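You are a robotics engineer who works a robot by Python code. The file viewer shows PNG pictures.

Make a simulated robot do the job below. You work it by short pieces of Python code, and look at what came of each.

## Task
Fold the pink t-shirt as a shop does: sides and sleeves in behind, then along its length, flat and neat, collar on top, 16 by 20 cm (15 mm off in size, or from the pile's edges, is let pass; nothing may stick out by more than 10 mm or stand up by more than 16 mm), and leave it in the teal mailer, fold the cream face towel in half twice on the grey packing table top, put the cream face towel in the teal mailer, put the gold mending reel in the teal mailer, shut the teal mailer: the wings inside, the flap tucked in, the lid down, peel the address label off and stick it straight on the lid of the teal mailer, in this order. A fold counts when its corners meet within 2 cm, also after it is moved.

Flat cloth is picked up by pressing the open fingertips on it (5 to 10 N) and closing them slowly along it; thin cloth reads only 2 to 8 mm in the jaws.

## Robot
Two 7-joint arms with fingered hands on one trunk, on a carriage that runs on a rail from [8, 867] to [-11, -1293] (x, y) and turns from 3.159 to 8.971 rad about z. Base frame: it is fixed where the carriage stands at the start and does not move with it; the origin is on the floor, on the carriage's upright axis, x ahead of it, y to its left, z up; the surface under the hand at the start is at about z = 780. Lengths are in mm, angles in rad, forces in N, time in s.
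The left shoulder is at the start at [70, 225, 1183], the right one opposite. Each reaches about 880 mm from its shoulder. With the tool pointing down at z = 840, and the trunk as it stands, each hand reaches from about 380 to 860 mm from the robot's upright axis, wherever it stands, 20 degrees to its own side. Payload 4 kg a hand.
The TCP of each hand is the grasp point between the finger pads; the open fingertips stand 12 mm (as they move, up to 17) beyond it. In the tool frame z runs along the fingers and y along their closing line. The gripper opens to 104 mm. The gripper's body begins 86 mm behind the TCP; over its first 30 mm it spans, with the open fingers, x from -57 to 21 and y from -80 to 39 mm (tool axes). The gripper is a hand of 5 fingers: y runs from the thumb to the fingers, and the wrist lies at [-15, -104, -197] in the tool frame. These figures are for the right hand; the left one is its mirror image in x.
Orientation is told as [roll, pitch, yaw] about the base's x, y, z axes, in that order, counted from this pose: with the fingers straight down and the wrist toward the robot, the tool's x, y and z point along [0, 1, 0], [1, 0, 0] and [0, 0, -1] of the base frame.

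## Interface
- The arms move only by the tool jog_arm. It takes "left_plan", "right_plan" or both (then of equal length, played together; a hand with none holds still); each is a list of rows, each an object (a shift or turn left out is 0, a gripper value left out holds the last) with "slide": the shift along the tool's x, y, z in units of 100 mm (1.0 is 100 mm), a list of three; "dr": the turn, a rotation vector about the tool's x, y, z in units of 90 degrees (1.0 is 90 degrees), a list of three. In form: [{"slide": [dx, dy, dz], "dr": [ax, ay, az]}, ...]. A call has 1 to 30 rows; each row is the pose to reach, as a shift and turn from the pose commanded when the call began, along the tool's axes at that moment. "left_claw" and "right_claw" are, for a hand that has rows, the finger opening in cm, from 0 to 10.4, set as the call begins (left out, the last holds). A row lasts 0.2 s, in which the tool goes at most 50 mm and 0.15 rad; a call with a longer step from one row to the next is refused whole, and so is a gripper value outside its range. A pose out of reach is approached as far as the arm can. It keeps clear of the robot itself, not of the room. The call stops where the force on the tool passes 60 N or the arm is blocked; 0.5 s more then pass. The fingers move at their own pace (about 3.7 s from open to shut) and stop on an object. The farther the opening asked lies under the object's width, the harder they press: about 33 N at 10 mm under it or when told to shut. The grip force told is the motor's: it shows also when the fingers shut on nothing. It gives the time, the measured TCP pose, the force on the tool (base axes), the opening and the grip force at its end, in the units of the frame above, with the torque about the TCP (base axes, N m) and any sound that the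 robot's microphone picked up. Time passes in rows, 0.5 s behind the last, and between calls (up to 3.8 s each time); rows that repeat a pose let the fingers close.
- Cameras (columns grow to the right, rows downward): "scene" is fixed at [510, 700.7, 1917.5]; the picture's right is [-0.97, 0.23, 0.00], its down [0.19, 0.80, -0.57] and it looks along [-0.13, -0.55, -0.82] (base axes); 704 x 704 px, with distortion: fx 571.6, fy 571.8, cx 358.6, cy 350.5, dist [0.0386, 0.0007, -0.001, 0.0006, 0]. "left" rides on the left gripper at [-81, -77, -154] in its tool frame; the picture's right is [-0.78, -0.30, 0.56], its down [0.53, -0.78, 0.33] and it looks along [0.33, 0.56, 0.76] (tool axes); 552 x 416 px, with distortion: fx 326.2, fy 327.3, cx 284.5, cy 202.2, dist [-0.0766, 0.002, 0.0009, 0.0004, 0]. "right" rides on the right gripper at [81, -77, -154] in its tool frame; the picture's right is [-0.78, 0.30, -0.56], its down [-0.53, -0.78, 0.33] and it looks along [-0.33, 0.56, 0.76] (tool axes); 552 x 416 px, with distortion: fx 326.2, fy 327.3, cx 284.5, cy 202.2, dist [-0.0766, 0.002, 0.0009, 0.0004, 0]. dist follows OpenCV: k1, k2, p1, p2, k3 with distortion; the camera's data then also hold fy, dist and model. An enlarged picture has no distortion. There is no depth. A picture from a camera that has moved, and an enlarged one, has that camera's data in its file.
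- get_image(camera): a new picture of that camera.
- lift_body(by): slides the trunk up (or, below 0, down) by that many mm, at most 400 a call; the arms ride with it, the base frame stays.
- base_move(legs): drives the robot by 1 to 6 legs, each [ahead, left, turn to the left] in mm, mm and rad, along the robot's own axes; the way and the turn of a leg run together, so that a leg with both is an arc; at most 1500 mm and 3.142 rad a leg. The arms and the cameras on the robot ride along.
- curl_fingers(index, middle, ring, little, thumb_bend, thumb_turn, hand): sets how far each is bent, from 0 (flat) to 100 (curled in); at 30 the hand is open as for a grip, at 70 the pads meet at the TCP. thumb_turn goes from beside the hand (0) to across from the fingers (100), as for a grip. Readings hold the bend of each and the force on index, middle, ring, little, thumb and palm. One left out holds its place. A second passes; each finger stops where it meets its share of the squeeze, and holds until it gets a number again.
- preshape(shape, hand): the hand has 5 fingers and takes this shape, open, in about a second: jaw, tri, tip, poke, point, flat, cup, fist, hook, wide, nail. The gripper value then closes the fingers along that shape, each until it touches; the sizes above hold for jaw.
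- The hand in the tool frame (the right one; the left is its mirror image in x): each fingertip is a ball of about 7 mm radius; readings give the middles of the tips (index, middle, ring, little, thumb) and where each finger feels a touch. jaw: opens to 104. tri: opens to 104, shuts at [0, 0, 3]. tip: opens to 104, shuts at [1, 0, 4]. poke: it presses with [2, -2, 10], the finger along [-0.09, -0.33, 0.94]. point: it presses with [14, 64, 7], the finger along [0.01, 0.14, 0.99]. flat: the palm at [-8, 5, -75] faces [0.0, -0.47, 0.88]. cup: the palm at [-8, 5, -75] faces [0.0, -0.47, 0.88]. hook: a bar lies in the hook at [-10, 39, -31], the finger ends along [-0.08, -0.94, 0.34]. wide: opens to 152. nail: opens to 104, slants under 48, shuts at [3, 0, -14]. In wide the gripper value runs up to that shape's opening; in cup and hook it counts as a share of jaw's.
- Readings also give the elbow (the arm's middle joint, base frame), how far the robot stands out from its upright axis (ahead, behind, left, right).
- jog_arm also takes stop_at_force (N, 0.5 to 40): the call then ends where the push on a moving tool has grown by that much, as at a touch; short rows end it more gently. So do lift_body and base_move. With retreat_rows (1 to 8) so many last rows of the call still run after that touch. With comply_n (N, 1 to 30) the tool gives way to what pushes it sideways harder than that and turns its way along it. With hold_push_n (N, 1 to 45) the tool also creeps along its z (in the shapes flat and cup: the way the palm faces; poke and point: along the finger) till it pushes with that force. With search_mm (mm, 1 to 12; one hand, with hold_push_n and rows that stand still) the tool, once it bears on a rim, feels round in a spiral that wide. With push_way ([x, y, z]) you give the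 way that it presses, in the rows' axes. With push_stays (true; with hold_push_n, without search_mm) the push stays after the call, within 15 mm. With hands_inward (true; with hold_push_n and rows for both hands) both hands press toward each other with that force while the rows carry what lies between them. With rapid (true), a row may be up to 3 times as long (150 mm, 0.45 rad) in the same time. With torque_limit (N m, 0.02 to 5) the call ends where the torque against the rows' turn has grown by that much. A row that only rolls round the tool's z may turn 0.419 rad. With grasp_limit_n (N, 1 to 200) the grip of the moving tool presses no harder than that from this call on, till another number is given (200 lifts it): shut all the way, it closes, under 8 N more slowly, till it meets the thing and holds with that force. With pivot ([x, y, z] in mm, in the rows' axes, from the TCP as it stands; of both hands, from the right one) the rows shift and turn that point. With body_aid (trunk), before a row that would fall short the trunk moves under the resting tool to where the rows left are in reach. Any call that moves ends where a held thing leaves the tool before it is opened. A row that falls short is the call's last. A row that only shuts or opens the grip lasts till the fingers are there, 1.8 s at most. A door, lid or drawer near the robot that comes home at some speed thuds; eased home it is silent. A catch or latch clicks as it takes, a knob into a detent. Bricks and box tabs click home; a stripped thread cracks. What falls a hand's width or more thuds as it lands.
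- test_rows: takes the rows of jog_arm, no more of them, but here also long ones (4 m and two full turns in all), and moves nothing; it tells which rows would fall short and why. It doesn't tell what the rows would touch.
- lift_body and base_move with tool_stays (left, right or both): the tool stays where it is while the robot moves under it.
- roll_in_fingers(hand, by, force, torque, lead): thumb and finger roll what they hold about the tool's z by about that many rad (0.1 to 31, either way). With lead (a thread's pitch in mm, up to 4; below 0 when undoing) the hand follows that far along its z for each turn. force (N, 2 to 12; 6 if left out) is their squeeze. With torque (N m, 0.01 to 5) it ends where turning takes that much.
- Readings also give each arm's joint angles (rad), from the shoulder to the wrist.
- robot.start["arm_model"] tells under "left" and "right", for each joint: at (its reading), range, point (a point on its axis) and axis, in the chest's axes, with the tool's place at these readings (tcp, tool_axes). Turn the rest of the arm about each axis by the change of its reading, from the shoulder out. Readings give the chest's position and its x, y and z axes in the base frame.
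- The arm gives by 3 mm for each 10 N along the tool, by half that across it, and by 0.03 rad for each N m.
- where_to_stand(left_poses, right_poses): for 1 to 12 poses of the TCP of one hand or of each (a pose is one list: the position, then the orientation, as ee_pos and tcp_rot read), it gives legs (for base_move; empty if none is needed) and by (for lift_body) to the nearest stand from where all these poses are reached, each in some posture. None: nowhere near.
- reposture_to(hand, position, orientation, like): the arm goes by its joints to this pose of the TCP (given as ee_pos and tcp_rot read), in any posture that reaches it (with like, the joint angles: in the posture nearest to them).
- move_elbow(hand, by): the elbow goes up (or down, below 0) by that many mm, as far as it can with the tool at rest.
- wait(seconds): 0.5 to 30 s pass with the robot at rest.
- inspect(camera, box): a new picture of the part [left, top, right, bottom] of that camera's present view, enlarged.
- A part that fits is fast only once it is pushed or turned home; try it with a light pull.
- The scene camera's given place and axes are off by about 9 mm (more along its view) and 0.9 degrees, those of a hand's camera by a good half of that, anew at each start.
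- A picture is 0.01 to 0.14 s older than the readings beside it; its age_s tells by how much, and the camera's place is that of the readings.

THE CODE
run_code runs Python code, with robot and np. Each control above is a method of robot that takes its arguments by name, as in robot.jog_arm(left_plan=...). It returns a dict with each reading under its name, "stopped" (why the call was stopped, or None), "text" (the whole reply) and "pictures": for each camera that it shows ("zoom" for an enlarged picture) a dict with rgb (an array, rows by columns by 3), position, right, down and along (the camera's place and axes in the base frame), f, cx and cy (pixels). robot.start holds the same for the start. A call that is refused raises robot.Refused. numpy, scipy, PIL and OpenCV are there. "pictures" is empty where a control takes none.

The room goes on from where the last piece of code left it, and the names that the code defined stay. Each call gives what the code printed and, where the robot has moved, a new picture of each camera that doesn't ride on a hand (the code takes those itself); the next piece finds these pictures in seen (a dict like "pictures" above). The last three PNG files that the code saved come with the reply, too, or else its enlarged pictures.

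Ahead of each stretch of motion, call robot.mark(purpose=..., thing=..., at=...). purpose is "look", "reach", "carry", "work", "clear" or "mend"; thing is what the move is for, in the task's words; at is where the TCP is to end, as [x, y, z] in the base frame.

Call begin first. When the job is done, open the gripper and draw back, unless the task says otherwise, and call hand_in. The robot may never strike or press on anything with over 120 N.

Request:
begin()

```text
The code runs in /workdir/runs/start0.
time_s: 0.0
left_ee_pos: [625.2, -0.2, 1000.0]
left_tcp_rot: [0.0, 0.002, 0.002]
left_force: [0.0, 0.0, 0.0]
left_torque: [0.0, 0.0, 0.0]
left_opening: 103.6
left_gripper_force: 0.1
left_shape: jaw
left_bend: [30.0, 30.0, 30.0, 30.0, 30.0, 97.0]
left_finger forces: [0.0, 0.0, 0.0, 0.1, 0.0, 0.0]
left_fingertips: [[-6.5, 57.8, 3.1], [11.1, 59.0, 4.3], [28.5, 59.8, -0.1], [42.2, 56.7, -19.6], [0.1, -58.9, 1.4]]
left_joint angles: [1.15, 0.171, -0.949, 1.559, 0.508, -1.723, 0.942]
left_elbow: [383.0, 267.0, 1055.0]
right_ee_pos: [382.0, -494.2, 1106.6]
right_tcp_rot: [0.0, -0.002, 0.0]
right_force: [0.0, 0.0, 0.0]
right_torque: [0.0, 0.0, 0.0]
right_opening: 103.7
right_gripper_force: 0.2
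right_shape: jaw
right_bend: [30.0, 30.0, 30.0, 30.0, 30.0, 97.0]
right_finger forces: [0.1, 0.0, 0.0, 0.0, 0.1, 0.0]
right_fingertips: [[6.6, 58.3, 3.3], [-11.1, 59.2, 3.9], [-28.7, 59.2, -0.3], [-42.9, 56.9, -18.6], [0.5, -59.3, 2.4]]
right_joint angles: [-0.283, 1.211, 1.011, 2.068, 1.407, -1.714, 0.188]
right_elbow: [51.0, -549.0, 1080.0]
trunk travel left (down, up): [-678.0, 262.0]
robot x, y, heading: [-0.5, 1.3, -0.006]
stands out: [700.0, 230.0, 1090.0, 1510.0]
chest position: [0.0, 0.0, 1182.7]
chest axes: [[1.0, 0.0, 0.0], [0.0, 1.0, 0.0], [0.0, 0.0, 1.0]]
at 0 s; pictures: scene
```

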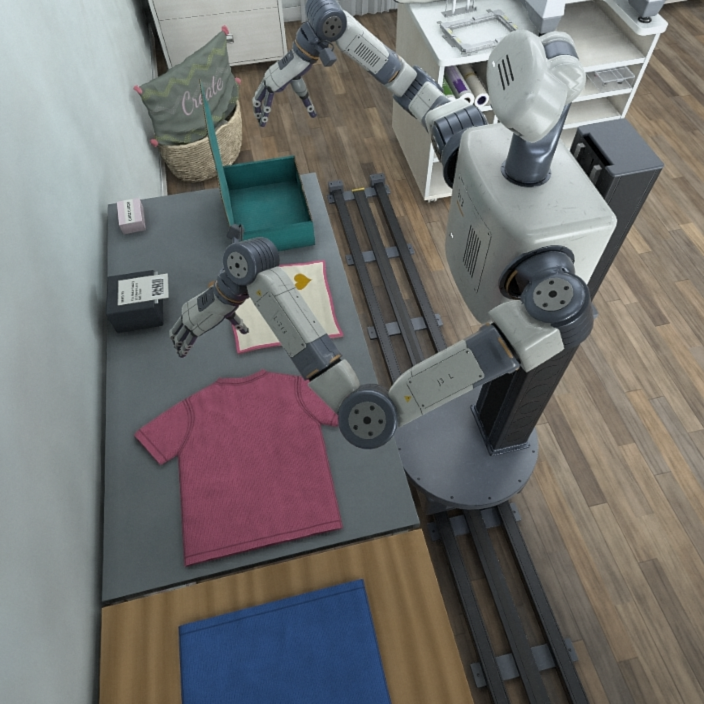

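```python
import json, inspect as _i
print({k:(v if k not in('pictures',) else list(v.keys())) for k,v in robot.start.items() if k!='text'})
print([m for m in dir(robot) if not m.startswith('_')])
from PIL import Image
def save(p,name):
    Image.fromarray(np.asarray(p['rgb']).astype(np.uint8)).save(name)
r=robot.inspect(camera='scene',box=[190,90,340,270]); save(r['pictures']['zoom'],'a.png')
print({k:v for k,v in r['pictures']['zoom'].items() if k!='rgb'}, r['pictures']['zoom']['rgb'].shape)
r=robot.get_image(camera='left'); save(r['pictures']['left'],'b.png')
print({k:v for k,v in r['pictures']['left'].items() if k!='rgb'})
r=robot.get_image(camera='right'); save(r['pictures']['right'],'c.png')
print({k:v for k,v in r['pictures']['right'].items() if k!='rgb'})
```

```text
{'stopped': None, 'time_s': 0.0, 'left_ee_pos': [625.2, -0.2, 1000.0], 'left_tcp_rot': [0.0, 0.002, 0.002], 'left_force': [0.0, 0.0, 0.0], 'left_torque': [0.0, 0.0, 0.0], 'left_opening': 103.6, 'left_gripper_force': 0.1, 'left_shape': 'jaw', 'left_bend': [30.0, 30.0, 30.0, 30.0, 30.0, 97.0], 'left_finger forces': [0.0, 0.0, 0.0, 0.1, 0.0, 0.0], 'left_fingertips': [[-6.5, 57.8, 3.1], [11.1, 59.0, 4.3], [28.5, 59.8, -0.1], [42.2, 56.7, -19.6], [0.1, -58.9, 1.4]], 'left_joint angles': [1.15, 0.171, -0.949, 1.559, 0.508, -1.723, 0.942], 'left_elbow': [383.0, 267.0, 1055.0], 'right_ee_pos': [382.0, -494.2, 1106.6], 'right_tcp_rot': [0.0, -0.002, 0.0], 'right_force': [0.0, 0.0, 0.0], 'right_torque': [0.0, 0.0, 0.0], 'right_opening': 103.7, 'right_gripper_force': 0.2, 'right_shape': 'jaw', 'right_bend': [30.0, 30.0, 30.0, 30.0, 30.0, 97.0], 'right_finger forces': [0.1, 0.0, 0.0, 0.0, 0.1, 0.0], 'right_fingertips': [[6.6, 58.3, 3.3], [-11.1, 59.2, 3.9], [-28.7, 59.2, -0.3], [-42.9, 56.9, -18.6], [0.5, -59.3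, 2.4]], 'right_joint angles': [-0.283, 1.211, 1.011, 2.068, 1.407, -1.714, 0.188], 'right_elbow': [51.0, -549.0, 1080.0], 'trunk travel left (down, up)': [-678.0, 262.0], 'robot x, y, heading': [-0.5, 1.3, -0.006], 'stands out': [700.0, 230.0, 1090.0, 1510.0], 'chest position': [0.0, 0.0, 1182.7], 'chest axes': [[1.0, 0.0, 0.0], [0.0, 1.0, 0.0], [0.0, 0.0, 1.0]], 'pictures': ['scene', 'right', 'left'], 'arm_model': {'left': {'at': [1.15017, 0.17104, -0.94963, 1.55788, 0.50824, -1.72194, 0.94248], 'range': [[-1.15192, 2.96706], [-0.40143, 2.56563], [-2.56563, 2.56563], [0.03491, 2.51327], [-2.86234, 2.86234], [-2.00713, 2.00713], [-3.00197, 3.00197]], 'point': [[70.0, 155.0, 0.0], [70.0, 225.0, 0.0], [161.7, 242.4, -41.0], [383.1, 266.8, -127.3], [439.4, 188.6, -87.4], [521.1, 14.7, 14.8], [554.2, 14.8, -29.2]], 'axis': [[0.0, -1.0, 0.0], [0.4082, 0.0, 0.9129], [-0.8996, -0.1702, 0.4023], [-0.2415, -0.5735, -0.7828], [-0.3755, 0.7991, -0.4696], [-0.6464, -0.5888, -0.4852], [-0.6001, -0.0003, 0.7999]], 'slides': [False, False, False, False, False, False, False], 'tcp': [625.2, -0.2, -182.6], 'tool_axes': [[-0.0012, 1.0, -0.0005], [1.0, 0.0012, -0.0022], [-0.0022, -0.0005, -1.0]]}, 'right': {'at': [-0.28292, 1.21073, 1.00985, 2.06874, 1.40656, -1.71374, 0.1885], 'range': [[-1.15192, 2.96706], [-0.40143, 2.56563], [-2.56563, 2.56563], [0.03491, 2.51327], [-2.86234, 2.86234], [-2.00713, 2.00713], [-3.00197, 3.00197]], 'point': [[70.0, -155.0, 0.0], [70.0, -225.0, 0.0], [59.9, -320.5, -34.5], [51.2, -549.2, -102.8], [127.1, -549.5, -31.2], [277.3, -509.3, 121.0], [310.4, -509.3, 77.2]], 'axis': [[0.0, -1.0, 0.0], [-0.9603, 0.0, 0.2791], [-0.0983, -0.9359, -0.3383], [-0.6742, -0.1874, 0.7144], [0.6901, 0.1848, 0.6997], [0.1494, -0.9824, 0.1122], [0.6026, 0.0005, -0.7981]], 'slides':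 [False, False, False, False, False, False, False], 'tcp': [381.9, -494.2, -76.1], 'tool_axes': [[0.0002, 1.0, 0.0007], [1.0, -0.0002, 0.001], [0.001, 0.0007, -1.0]]}}}
['Refused', 'start']
{'position': array([ 510. ,  700.7, 1917.5]), 'right': array([-0.9727,  0.232 ,  0.    ]), 'down': array([ 0.1908,  0.8002, -0.5686]), 'along': array([-0.1319, -0.5531, -0.8226]), 'f': 2261.5, 'cx': 720.9, 'cy': 1020.9, 'age_s': 0.019} (704, 704, 3)
{'position': array([ 549. ,  -81.9, 1154.5]), 'right': array([-0.2954, -0.7766, -0.5565]), 'down': array([-0.7774,  0.5339, -0.3323]), 'along': array([ 0.5552,  0.3345, -0.7615]), 'f': 326.2, 'cx': 284.5, 'cy': 202.2, 'fy': 327.3, 'dist': array([-0.0766,  0.002 ,  0.0009,  0.0004,  0.    ]), 'model': 'radial', 'age_s': 0.031}
{'position': array([ 305. , -414. , 1260.5]), 'right': array([ 0.294 , -0.7768,  0.5568]), 'down': array([-0.7761, -0.5341, -0.3353]), 'along': array([ 0.5579, -0.3335, -0.76  ]), 'f': 326.2, 'cx': 284.5, 'cy': 202.2, 'fy': 327.3, 'dist': array([-0.0766,  0.002 ,  0.0009,  0.0004,  0.    ]), 'model': 'radial', 'age_s': 0.033}
at 0 s; pictures: a.png, b.png, c.png
```

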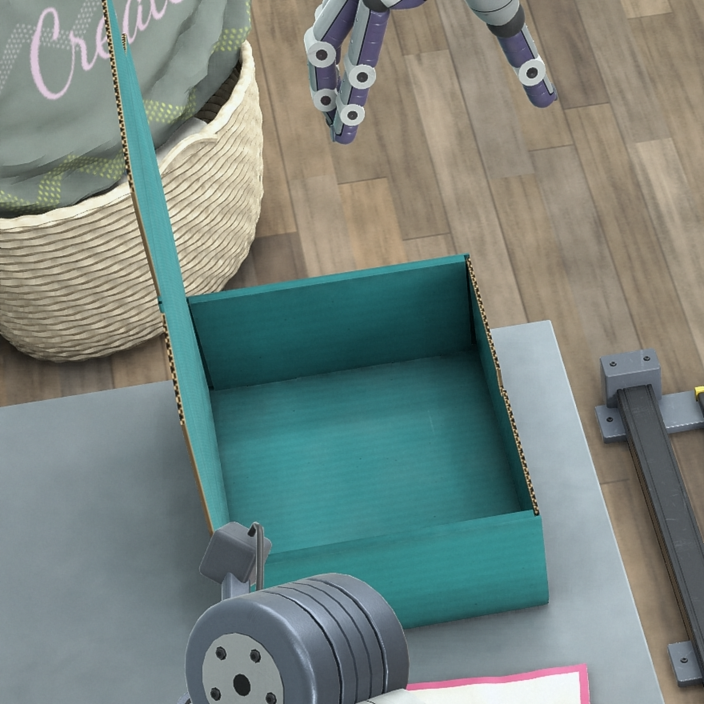

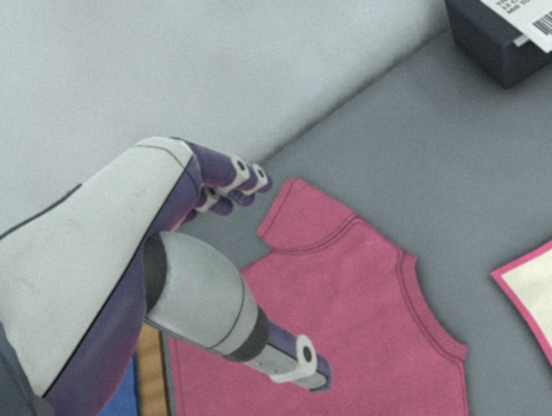

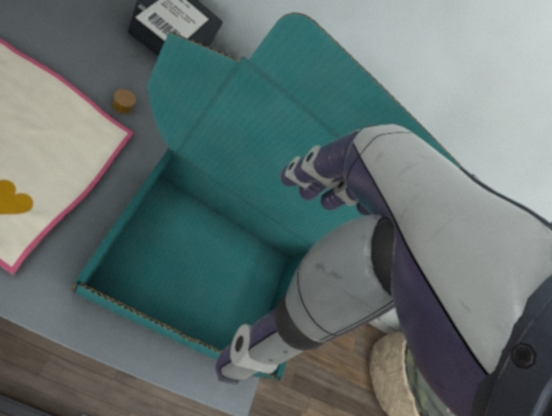

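```python
import cv2
from scipy.spatial.transform import Rotation as Rot
np.set_printoptions(precision=1,suppress=True,linewidth=160)
def ray(p,u,v):
    fx=p['f']; fy=p.get('fy',fx)
    if p.get('dist') is not None:
        K=np.array([[fx,0,p['cx']],[0,fy,p['cy']],[0,0,1.]])
        x,y=cv2.undistortPoints(np.array([[[u,v]]],float),K,np.array(p['dist'],float))[0,0]
    else:
        x=(u-p['cx'])/fx; y=(v-p['cy'])/fy
    d=x*np.array(p['right'])+y*np.array(p['down'])+np.array(p['along'])
    return np.array(p['position'],float),d/np.linalg.norm(d)
def onz(p,u,v,z=780.):
    o,d=ray(p,u,v); return o+d*(z-o[2])/d[2]
def proj(p,P):
    P=np.atleast_2d(np.array(P,float))-np.array(p['position'])
    x=P@np.array(p['right']); y=P@np.array(p['down']); z=P@np.array(p['along'])
    x=x/z;y=y/z
    if p.get('dist') is not None:
        k1,k2,p1,p2,k3=p['dist']; r2=x*x+y*y
        f=1+k1*r2+k2*r2**2+k3*r2**3
        x,y=x*f+2*p1*x*y+p2*(r2+2*x*x), y*f+p1*(r2+2*y*y)+2*p2*x*y
    return np.stack([p['f']*x+p['cx'],p.get('fy',p['f'])*y+p['cy']],1),z
def tri(*obs):
    A=np.zeros((3,3));b=np.zeros(3)
    for p,u,v in obs:
        o,d=ray(p,u,v);M=np.eye(3)-np.outer(d,d);A+=M;b+=M@o
    P=np.linalg.solve(A,b)
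    return P,[round(float(np.linalg.norm(np.cross(P-ray(p,u,v)[0],ray(p,u,v)[1]))),1) for p,u,v in obs]
def ortho(p,x0,x1,y0,y1,z=780.,s=1.5,name=None,grid=50):
    # picture: up = +x, left = +y
    W=int((y1-y0)*s);H=int((x1-x0)*s)
    Y=y1-(np.arange(W)+.5)/s; X=x1-(np.arange(H)+.5)/s
    XX,YY=np.meshgrid(X,Y,indexing='ij')
    uv,zz=proj(p,np.stack([XX.ravel(),YY.ravel(),np.full(XX.size,z)],1))
    uv[zz<=0]=-100
    im=cv2.remap(np.asarray(p['rgb']).astype(np.uint8),uv[:,0].reshape(H,W).astype(np.float32),uv[:,1].reshape(H,W).astype(np.float32),cv2.INTER_CUBIC)
    if name:
        o=im.copy()
        if grid:
          for x in np.arange(np.ceil(x0/grid)*grid,x1,grid):
            r=int((x1-x)*s); cv2.line(o,(0,r),(W,r),(255,255,0),1); 
          for y in np.arange(np.ceil(y0/grid)*grid,y1,grid):
            c=int((y1-y)*s); cv2.line(o,(c,0),(c,H),(255,255,0),1)
          o=cv2.addWeighted(o,.3,im,.7,0)
          for x in np.arange(np.ceil(x0/grid)*grid,x1,grid):
            cv2.putText(o,str(int(x)),(2,int((x1-x)*s)-2),0,.4,(255,255,0),1)
          for y in np.arange(np.ceil(y0/grid)*grid,y1,grid):
            cv2.putText(o,str(int(y)),(int((y1-y)*s)+2,12),0,.4,(255,255,0),1)
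        Image.fromarray(o).save(name)
    return im
def zoom(cam,box,name=None):
    p=robot.inspect(camera=cam,box=[int(b) for b in box])['pictures']['zoom']
    if name: save(p,name)
    return p
def img(cam,name=None):
    p=robot.get_image(camera=cam)['pictures'][cam]
    if name: save(p,name)
    return p
S0=img('scene');L0=img('left');R0=img('right')
Zs=zoom('scene',[120,340,360,580],'a.png')
Zt=zoom('scene',[95,185,355,445],'b.png')
ortho(S0,200,950,-800,700,s=0.8,name='c.png',grid=100)
```

```text
at 0 s; pictures: a.png, b.png, c.png
```

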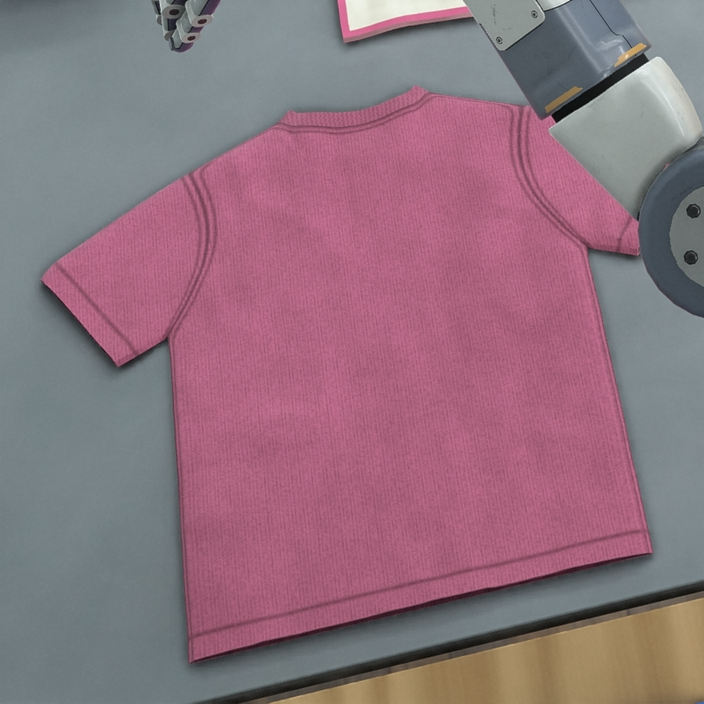

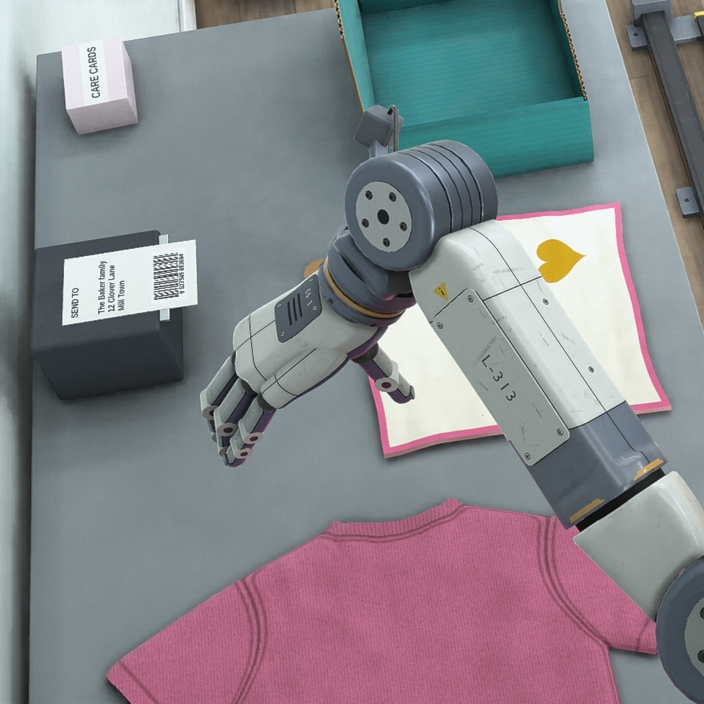

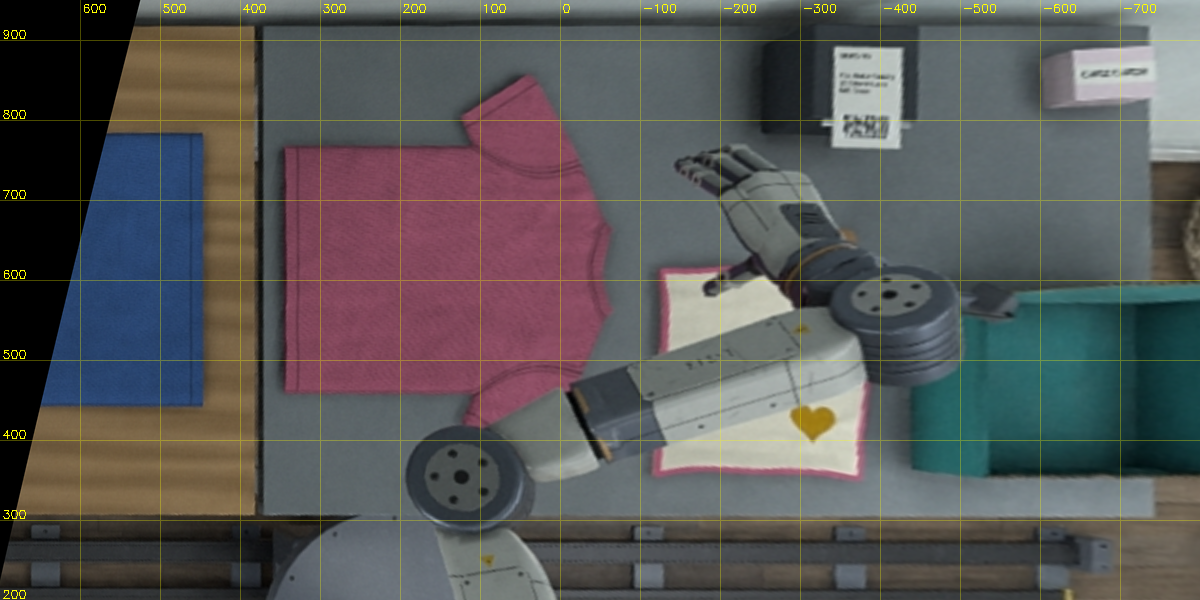

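```python
ortho(L0,400,950,-400,400,s=1.3,name='a.png')
ortho(R0,280,950,-800,-100,s=1.3,name='b.png')
Zl=zoom('scene',[100,255,190,345],'c.png')
```

```text
at 0 s; pictures: a.png, b.png, c.png
```

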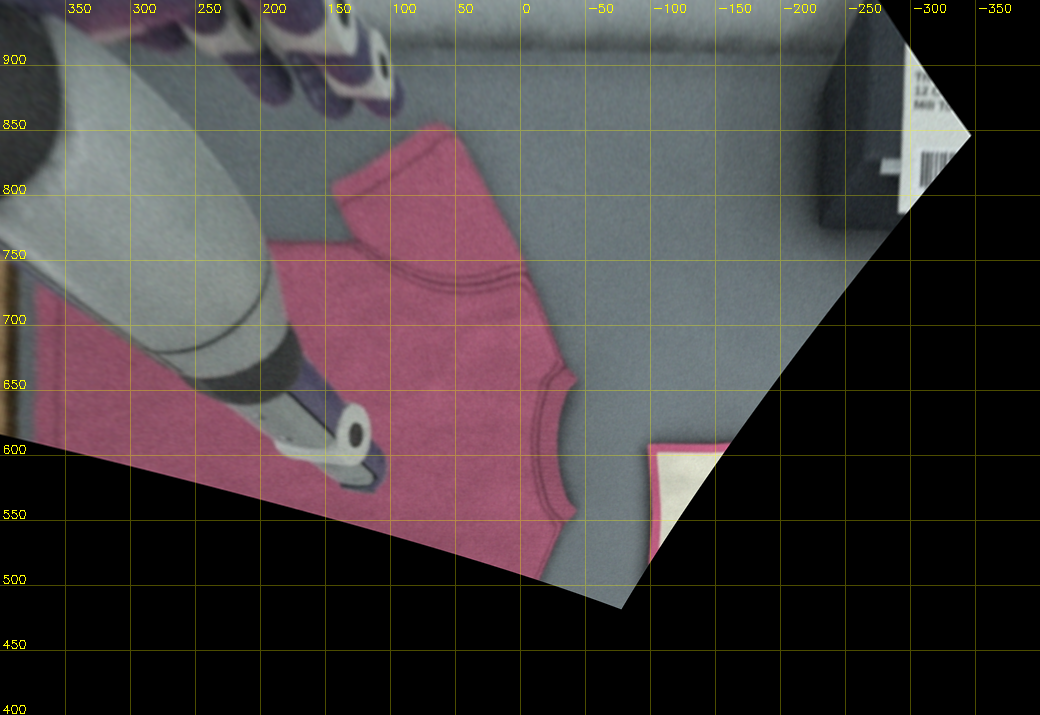

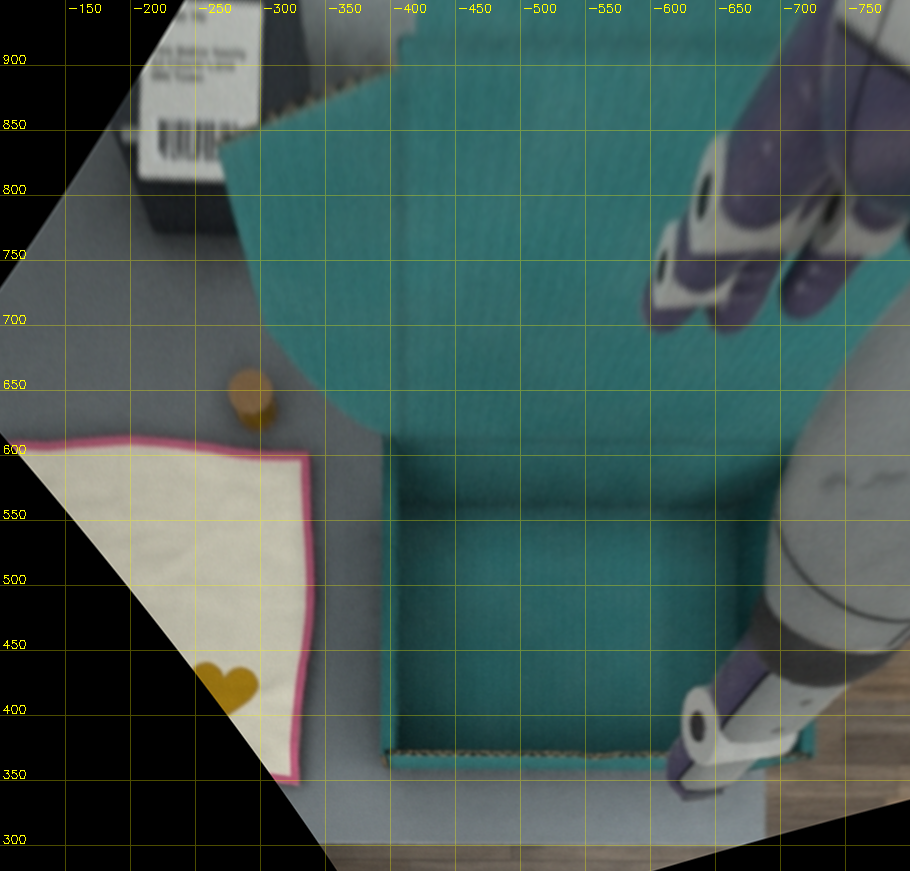

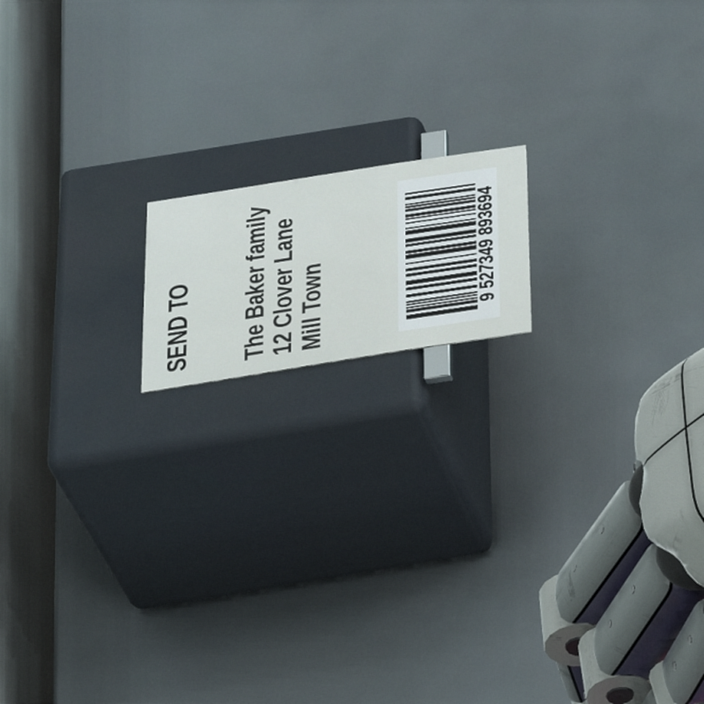

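```python
ZL1=zoom('left',[230,130,550,416],'a.png')
ZR1=zoom('right',[0,0,320,320],'b.png')
ZS1=zoom('scene',[160,290,270,400],'c.png')
for z in (ZL1,ZR1,ZS1): print(z['rgb'].shape,z['f'],z['cx'],z['cy'])
```

```text
(417, 552, 3) 436.1 123.0 102.5
(417, 552, 3) 385.1 378.7 267.2
(704, 704, 3) 3664.8 1269.9 386.9
at 0 s; pictures: a.png, b.png, c.png
```

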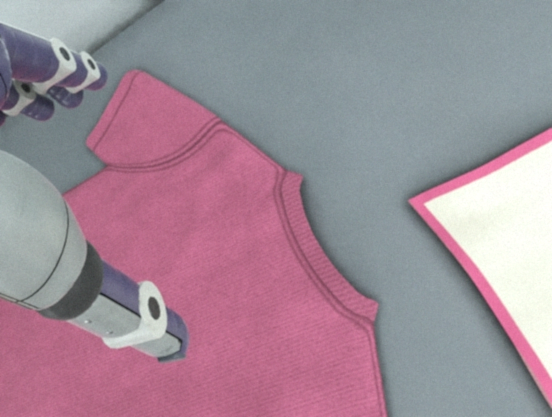

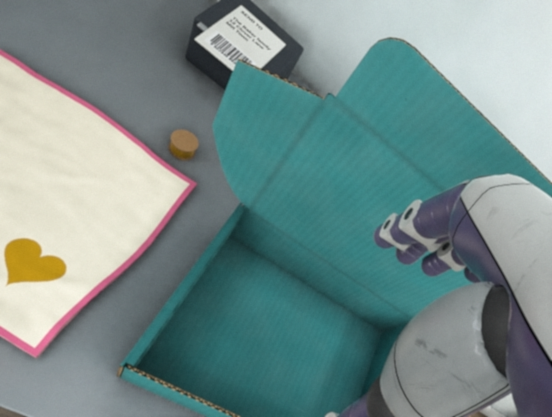

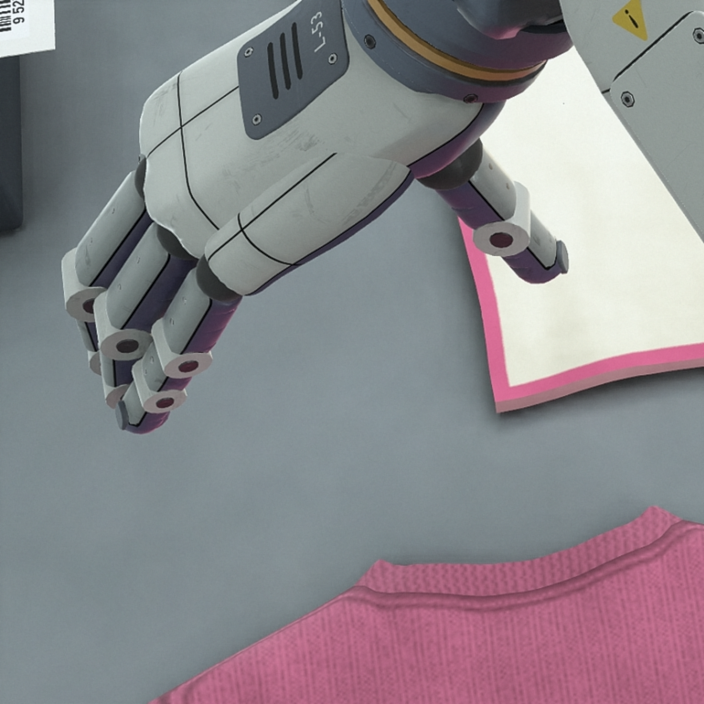

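```python
RT0=np.array([[0,1,0],[1,0,0],[0,0,-1.]]).T
def Rrpy(rpy): return Rot.from_euler('xyz',rpy).as_matrix()@RT0
def rpyR(R): return Rot.from_matrix(R@RT0.T).as_euler('xyz')
ST=dict(robot.start)
def pose(h,st=None):
    st=st or ST
    return np.array(st[h+'_ee_pos'],float),Rrpy(st[h+'_tcp_rot'])
def tips(h,st=None):
    st=st or ST
    p,R=pose(h,st); return p+np.array(st[h+'_fingertips'])@R.T
def overlay(p,pts,name,r=7.,scale=1):
    im=np.ascontiguousarray(np.asarray(p['rgb']).astype(np.uint8))
    if scale!=1: im=cv2.resize(im,None,fx=scale,fy=scale,interpolation=cv2.INTER_CUBIC)
    else: im=im.copy()
    uv,z=proj(p,pts)
    for i,((u,v),zz) in enumerate(zip(uv,z)):
        if zz>0 and abs(u)<5000 and abs(v)<5000:
            c=(int((u+.5)*scale),int((v+.5)*scale))
            cv2.circle(im,c,max(2,int(r*p['f']/zz*scale)),(0,255,0),1); cv2.putText(im,str(i),(c[0]+3,c[1]-3),0,.4,(255,255,0),1)
    Image.fromarray(im).save(name); return uv
ZL2=zoom('left',[170,130,370,416]); print(overlay(ZL2,tips('left'),'a.png',scale=2))
ZR2=zoom('right',[190,130,380,400]); print(overlay(ZR2,tips('right'),'b.png',scale=2))
ZS2=zoom('scene',[240,50,330,140]); print(overlay(ZS2,tips('right'),'c.png'))
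print(proj(ZS1,tips('left'))[0])
```

```text
[[276.1  78.7]
 [249.8  97.5]
 [218.  112. ]
 [170.2 119.3]
 [351.4 345.2]]
[[296.5  80.3]
 [325.6 100.6]
 [359.4 117.9]
 [409.6 125.7]
 [212.1 366.6]]
[[227.2 653.6]
 [215.8 620.8]
 [205.6 573.9]
 [198.5 490.6]
 [612.1 584.5]]
[[187.9 356.2]
 [189.  405.1]
 [186.8 443.8]
 [184.5 442.5]
 [568.7 297.5]]
at 0 s; pictures: a.png, b.png, c.png
```

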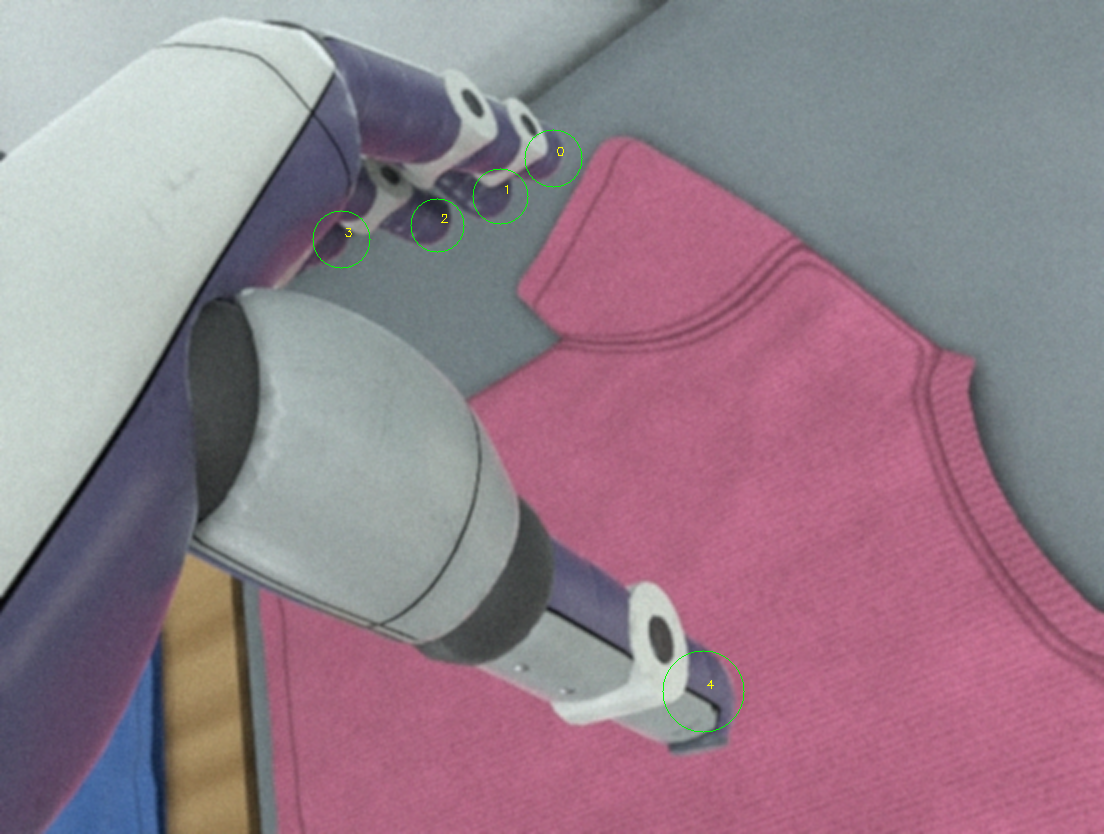

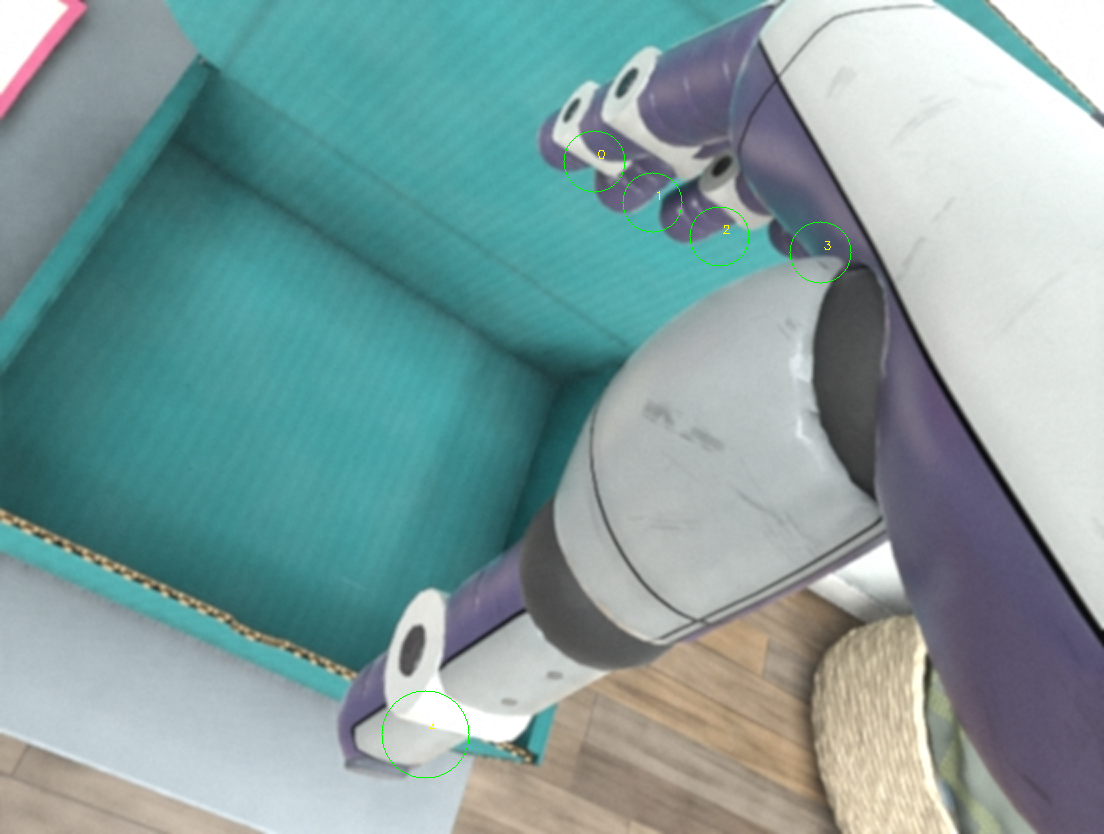

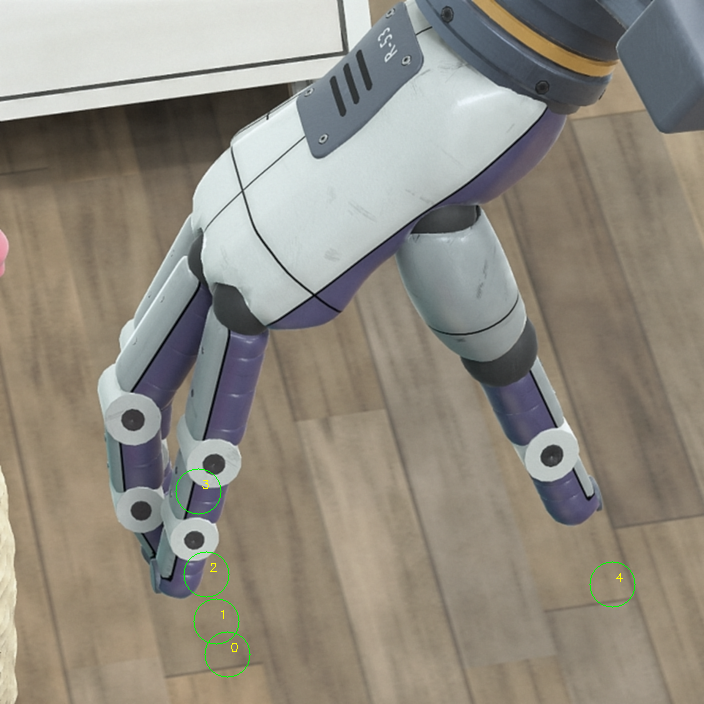

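```python
ZR3=zoom('right',[125,0,235,80]); Image.fromarray(ZR3['rgb']).resize((1104,834),Image.BICUBIC).save('a.png')
ZR4=zoom('right',[0,120,200,310]); Image.fromarray(ZR4['rgb']).resize((1104,834),Image.BICUBIC).save('b.png')
ZS4=zoom('scene',[240,205,350,345],'c.png')
```

```text
at 0 s; pictures: a.png, b.png, c.png
```

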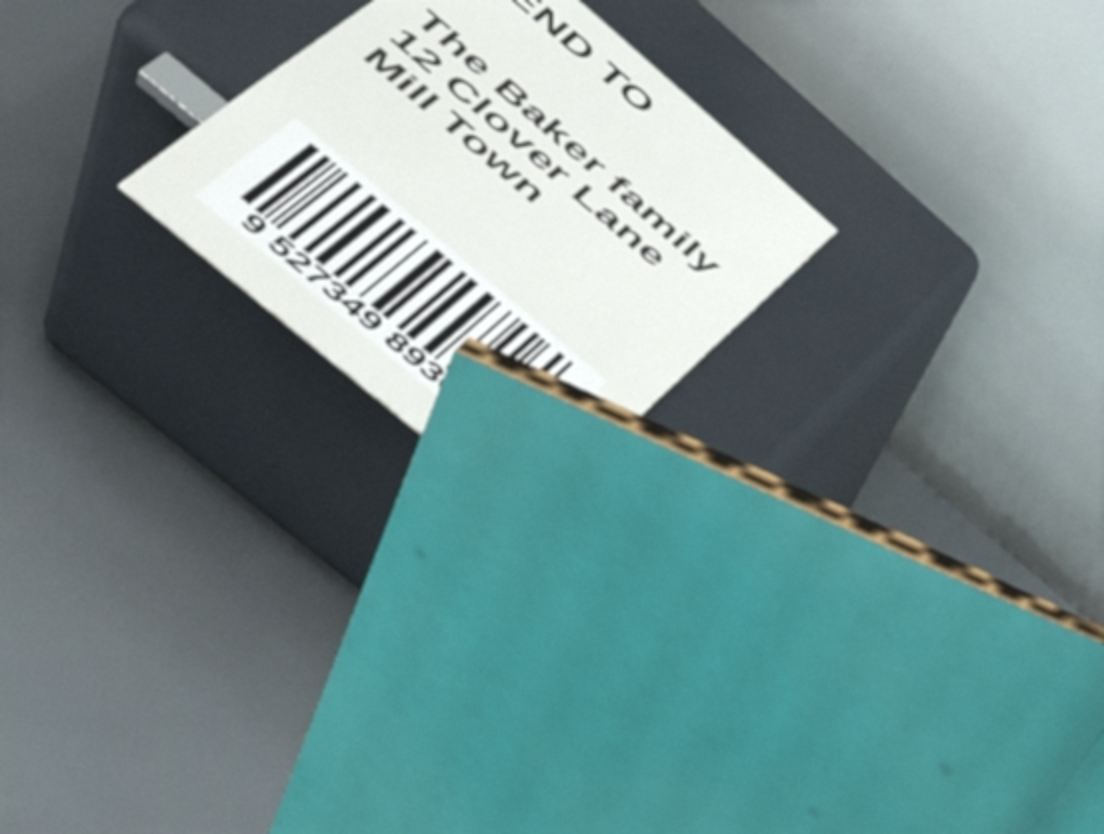

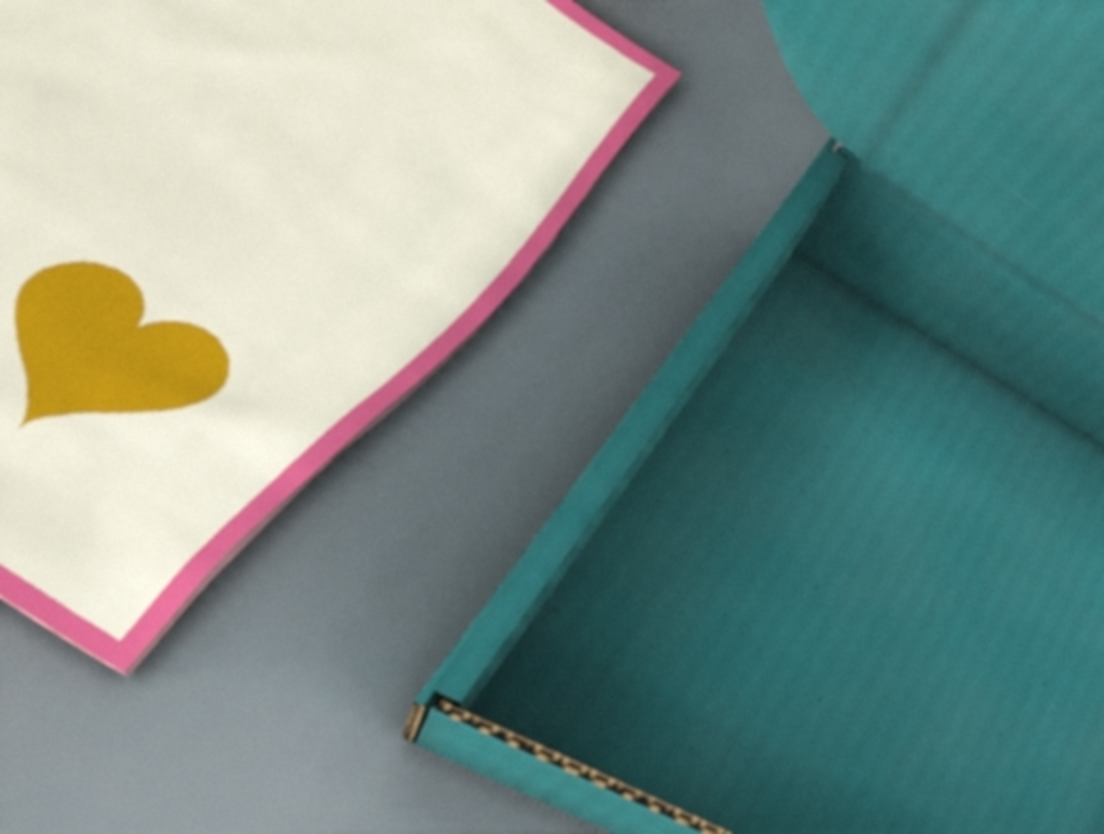

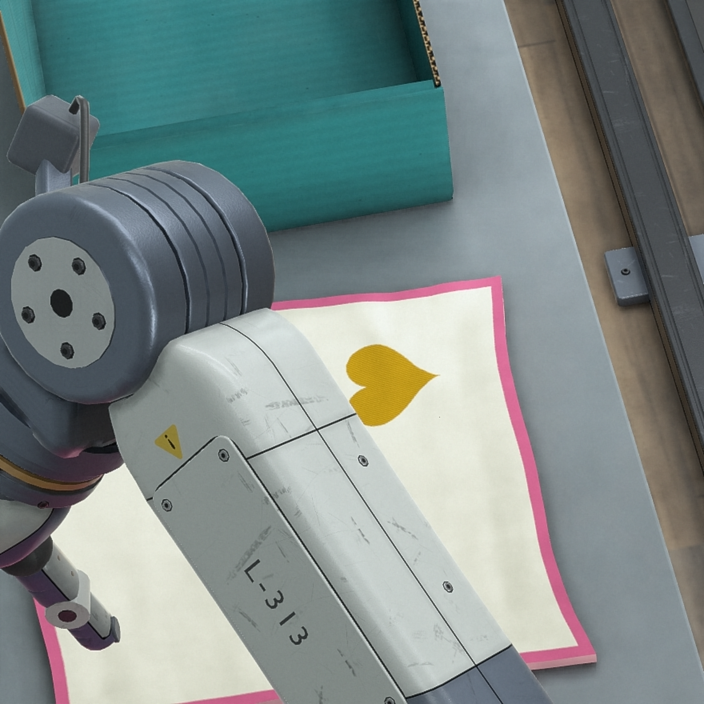

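```python
from scipy.optimize import least_squares
# tag pictures with their camera and the hand pose
def tag(p,cam,st=None):
    p['cam']=cam
    return p
for p in (S0,Zs,Zt,Zl,ZS1,ZS2,ZS4): tag(p,'scene')
for p in (L0,ZL1,ZL2): tag(p,'left')
for p in (R0,ZR1,ZR2,ZR3,ZR4): tag(p,'right')
CAL={c:np.zeros(6) for c in('scene','left','right')}
def cor(p,cal=None):
    # correction in the camera's own axes (shift mm, rotvec rad)
    c=(cal or CAL)[p['cam']]
    A=np.array([p['right'],p['down'],p['along']],float).T
    q=dict(p); q['position']=np.array(p['position'])+A@c[:3]
    B=A@Rot.from_rotvec(c[3:]).as_matrix()
    q['right'],q['down'],q['along']=B.T
    return q
h2=lambda u,v:((u+.5)/2-.5,(v+.5)/2-.5)
TL,TR=tips('left'),tips('right')
KNOWN=[(ZL2,h2(537,154),TL[0],1.5),(ZL2,h2(487,193),TL[1],1.5),(ZL2,h2(425,218),TL[2],1.5),(ZL2,h2(693,692),TL[4],2.5),
       (ZR2,h2(568,141),TR[0],1.5),(ZR2,h2(623,184),TR[1],1.5),(ZR2,h2(688,214),TR[2],1.5),(ZR2,h2(380,722),TR[4],2.5),
       (ZS2,(176,576),TR[0],1.5),(ZS2,(572,502),TR[4],1.5),(ZS1,(540,260),TL[4],1.5),(ZS1,(147,412),TL[3],1.5)]
PTS={'slA':([(Zs,(41,281)),(ZL2,h2(615,134))],784),
 'slB':([(Zs,(119,365)),(ZL2,h2(517,293))],784),
 'pit':([(Zs,(168,340)),(ZL2,h2(558,341))],784),
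 'colF':([(ZS1,(380,559)),(ZL2,h2(975,359))],784),
 'colN':([(ZS1,(653,505)),(ZL1,(379,303))],784),
 'twFL':([(ZS1,(511,387)),(ZL1,(423,203))],784),
 'twNR':([(ZS4,(491,287)),(ZR4,h2(121,641))],784),
 'hTip':([(ZS4,(439,376)),(ZR4,h2(21,427))],784),
 'hNot':([(ZS4,(366,387)),(ZR4,h2(139,327))],784),
 'lbNL':([(Zl,(532,332)),(ZR3,h2(117,186))],None),
 'lbFR':([(Zl,(148,202)),(ZR3,h2(838,231))],None),
 'bxNL':([(ZS4,(441,86)),(ZR4,h2(432,700))],None),
}
def bundle(verbose=True):
    names=list(PTS); cams=['scene','left','right']
    P0=[tri(*[(cor(p),*uv) for p,uv in PTS[n][0]])[0] if len(PTS[n][0])>1 else onz(cor(PTS[n][0][0][0]),*PTS[n][0][0][1]) for n in names]
    x0=np.concatenate([np.concatenate([CAL[c] for c in cams]),np.ravel(P0)])
    def res(x):
        cal={c:x[6*i:6*i+6] for i,c in enumerate(cams)}; r=[]
        for c,sp,sr in(('scene',6,.011),('left',3.3,.006),('right',3.3,.006)):
            r+=list(cal[c][:3]/np.array([sp,sp,sp*1.5]))+list(cal[c][3:]/sr)
        for p,uv,P,s in KNOWN:
            q,z=proj(cor(p,cal),P); r+=list((q[0]-uv)*z[0]/p['f']/s*1.5)
        for i,n in enumerate(names):
            P=x[18+3*i:21+3*i]
            for p,uv in PTS[n][0]:
                q,z=proj(cor(p,cal),P); r+=list((q[0]-uv)*z[0]/p['f']/0.8)
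            if PTS[n][1] is not None: r.append((P[2]-PTS[n][1])/2.)
        return np.array(r)
    s=least_squares(res,x0,x_scale=np.concatenate([np.tile([1,1,1,.002,.002,.002],3),np.ones(3*len(names))]))
    for i,c in enumerate(cams): CAL[c]=s.x[6*i:6*i+6]
    out={n:s.x[18+3*i:21+3*i] for i,n in enumerate(names)}
    if verbose:
        for c in cams: print(c,CAL[c][:3],np.degrees(CAL[c][3:]).round(2).tolist())
        for n in names: print(n,out[n])
        print('cost',s.cost,'maxres',np.abs(s.fun).max(),len(s.fun))
    return out
B=bundle()
for n,uv in dict(hemF=(190,661),hemN=(652,551),pitN=(587,249),shF=(186,175),shN=(520,104)).items(): print(n,onz(cor(Zs),*uv,784))
ortho(cor(S0),280,950,-760,450,z=782,s=1.0,name='c.png',grid=50)
```

```text
scene [ 4.6 -2.6 16.2] [-0.8, 0.04, 0.54]
left [2.3 0.1 2.4] [-0.26, 0.14, 0.01]
right [5.2 3.2 1. ] [-0.3, 0.37, 0.07]
slA [847.7  54.1 782. ]
slB [794.5 137.4 786.3]
pit [759.5 124.8 783.1]
colF [654.3 -46.5 783.6]
colN [555.3 -46.  783. ]
twFL [ 599.2 -106.2  786.3]
twNR [ 352.4 -334.3  784.8]
hTip [ 390.5 -281.4  784.5]
hNot [ 428.1 -283.9  783.9]
lbNL [ 737.2 -250.4  853. ]
lbFR [ 849.  -331.3  853.3]
bxNL [ 359.4 -408.6  859.5]
cost 15.550349830258478 maxres 1.801499699458133 99
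hemF [761.3 352.4 784. ]
hemN [457.8 355.3 784. ]
pitN [454.4 127.1 784. ]
shF [737.2  -7.6 784. ]
shN [479.6  -8.2 784. ]
at 0 s; pictures: c.png
```

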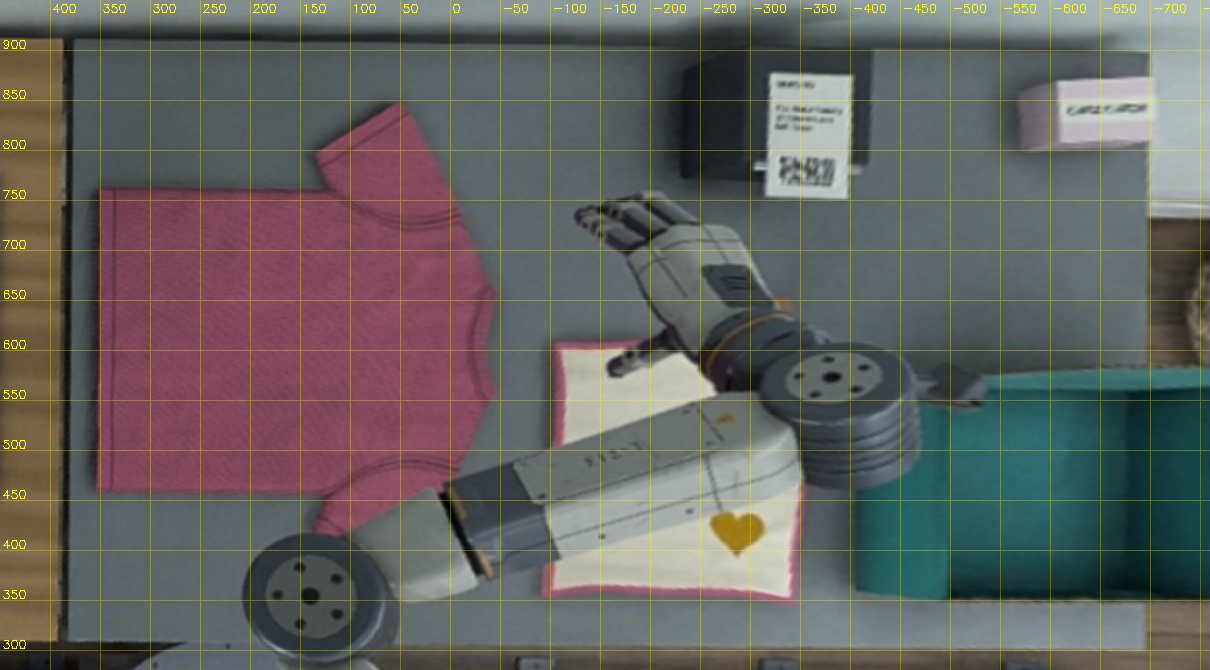

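```python
z=zoom('scene',[175,525,235,585],'a.png')
z=zoom('scene',[125,415,185,475],'b.png')
ZS5=tag(zoom('scene',[170,60,330,260],'c.png'),'scene')
```

```text
at 0 s; pictures: a.png, b.png, c.png
```

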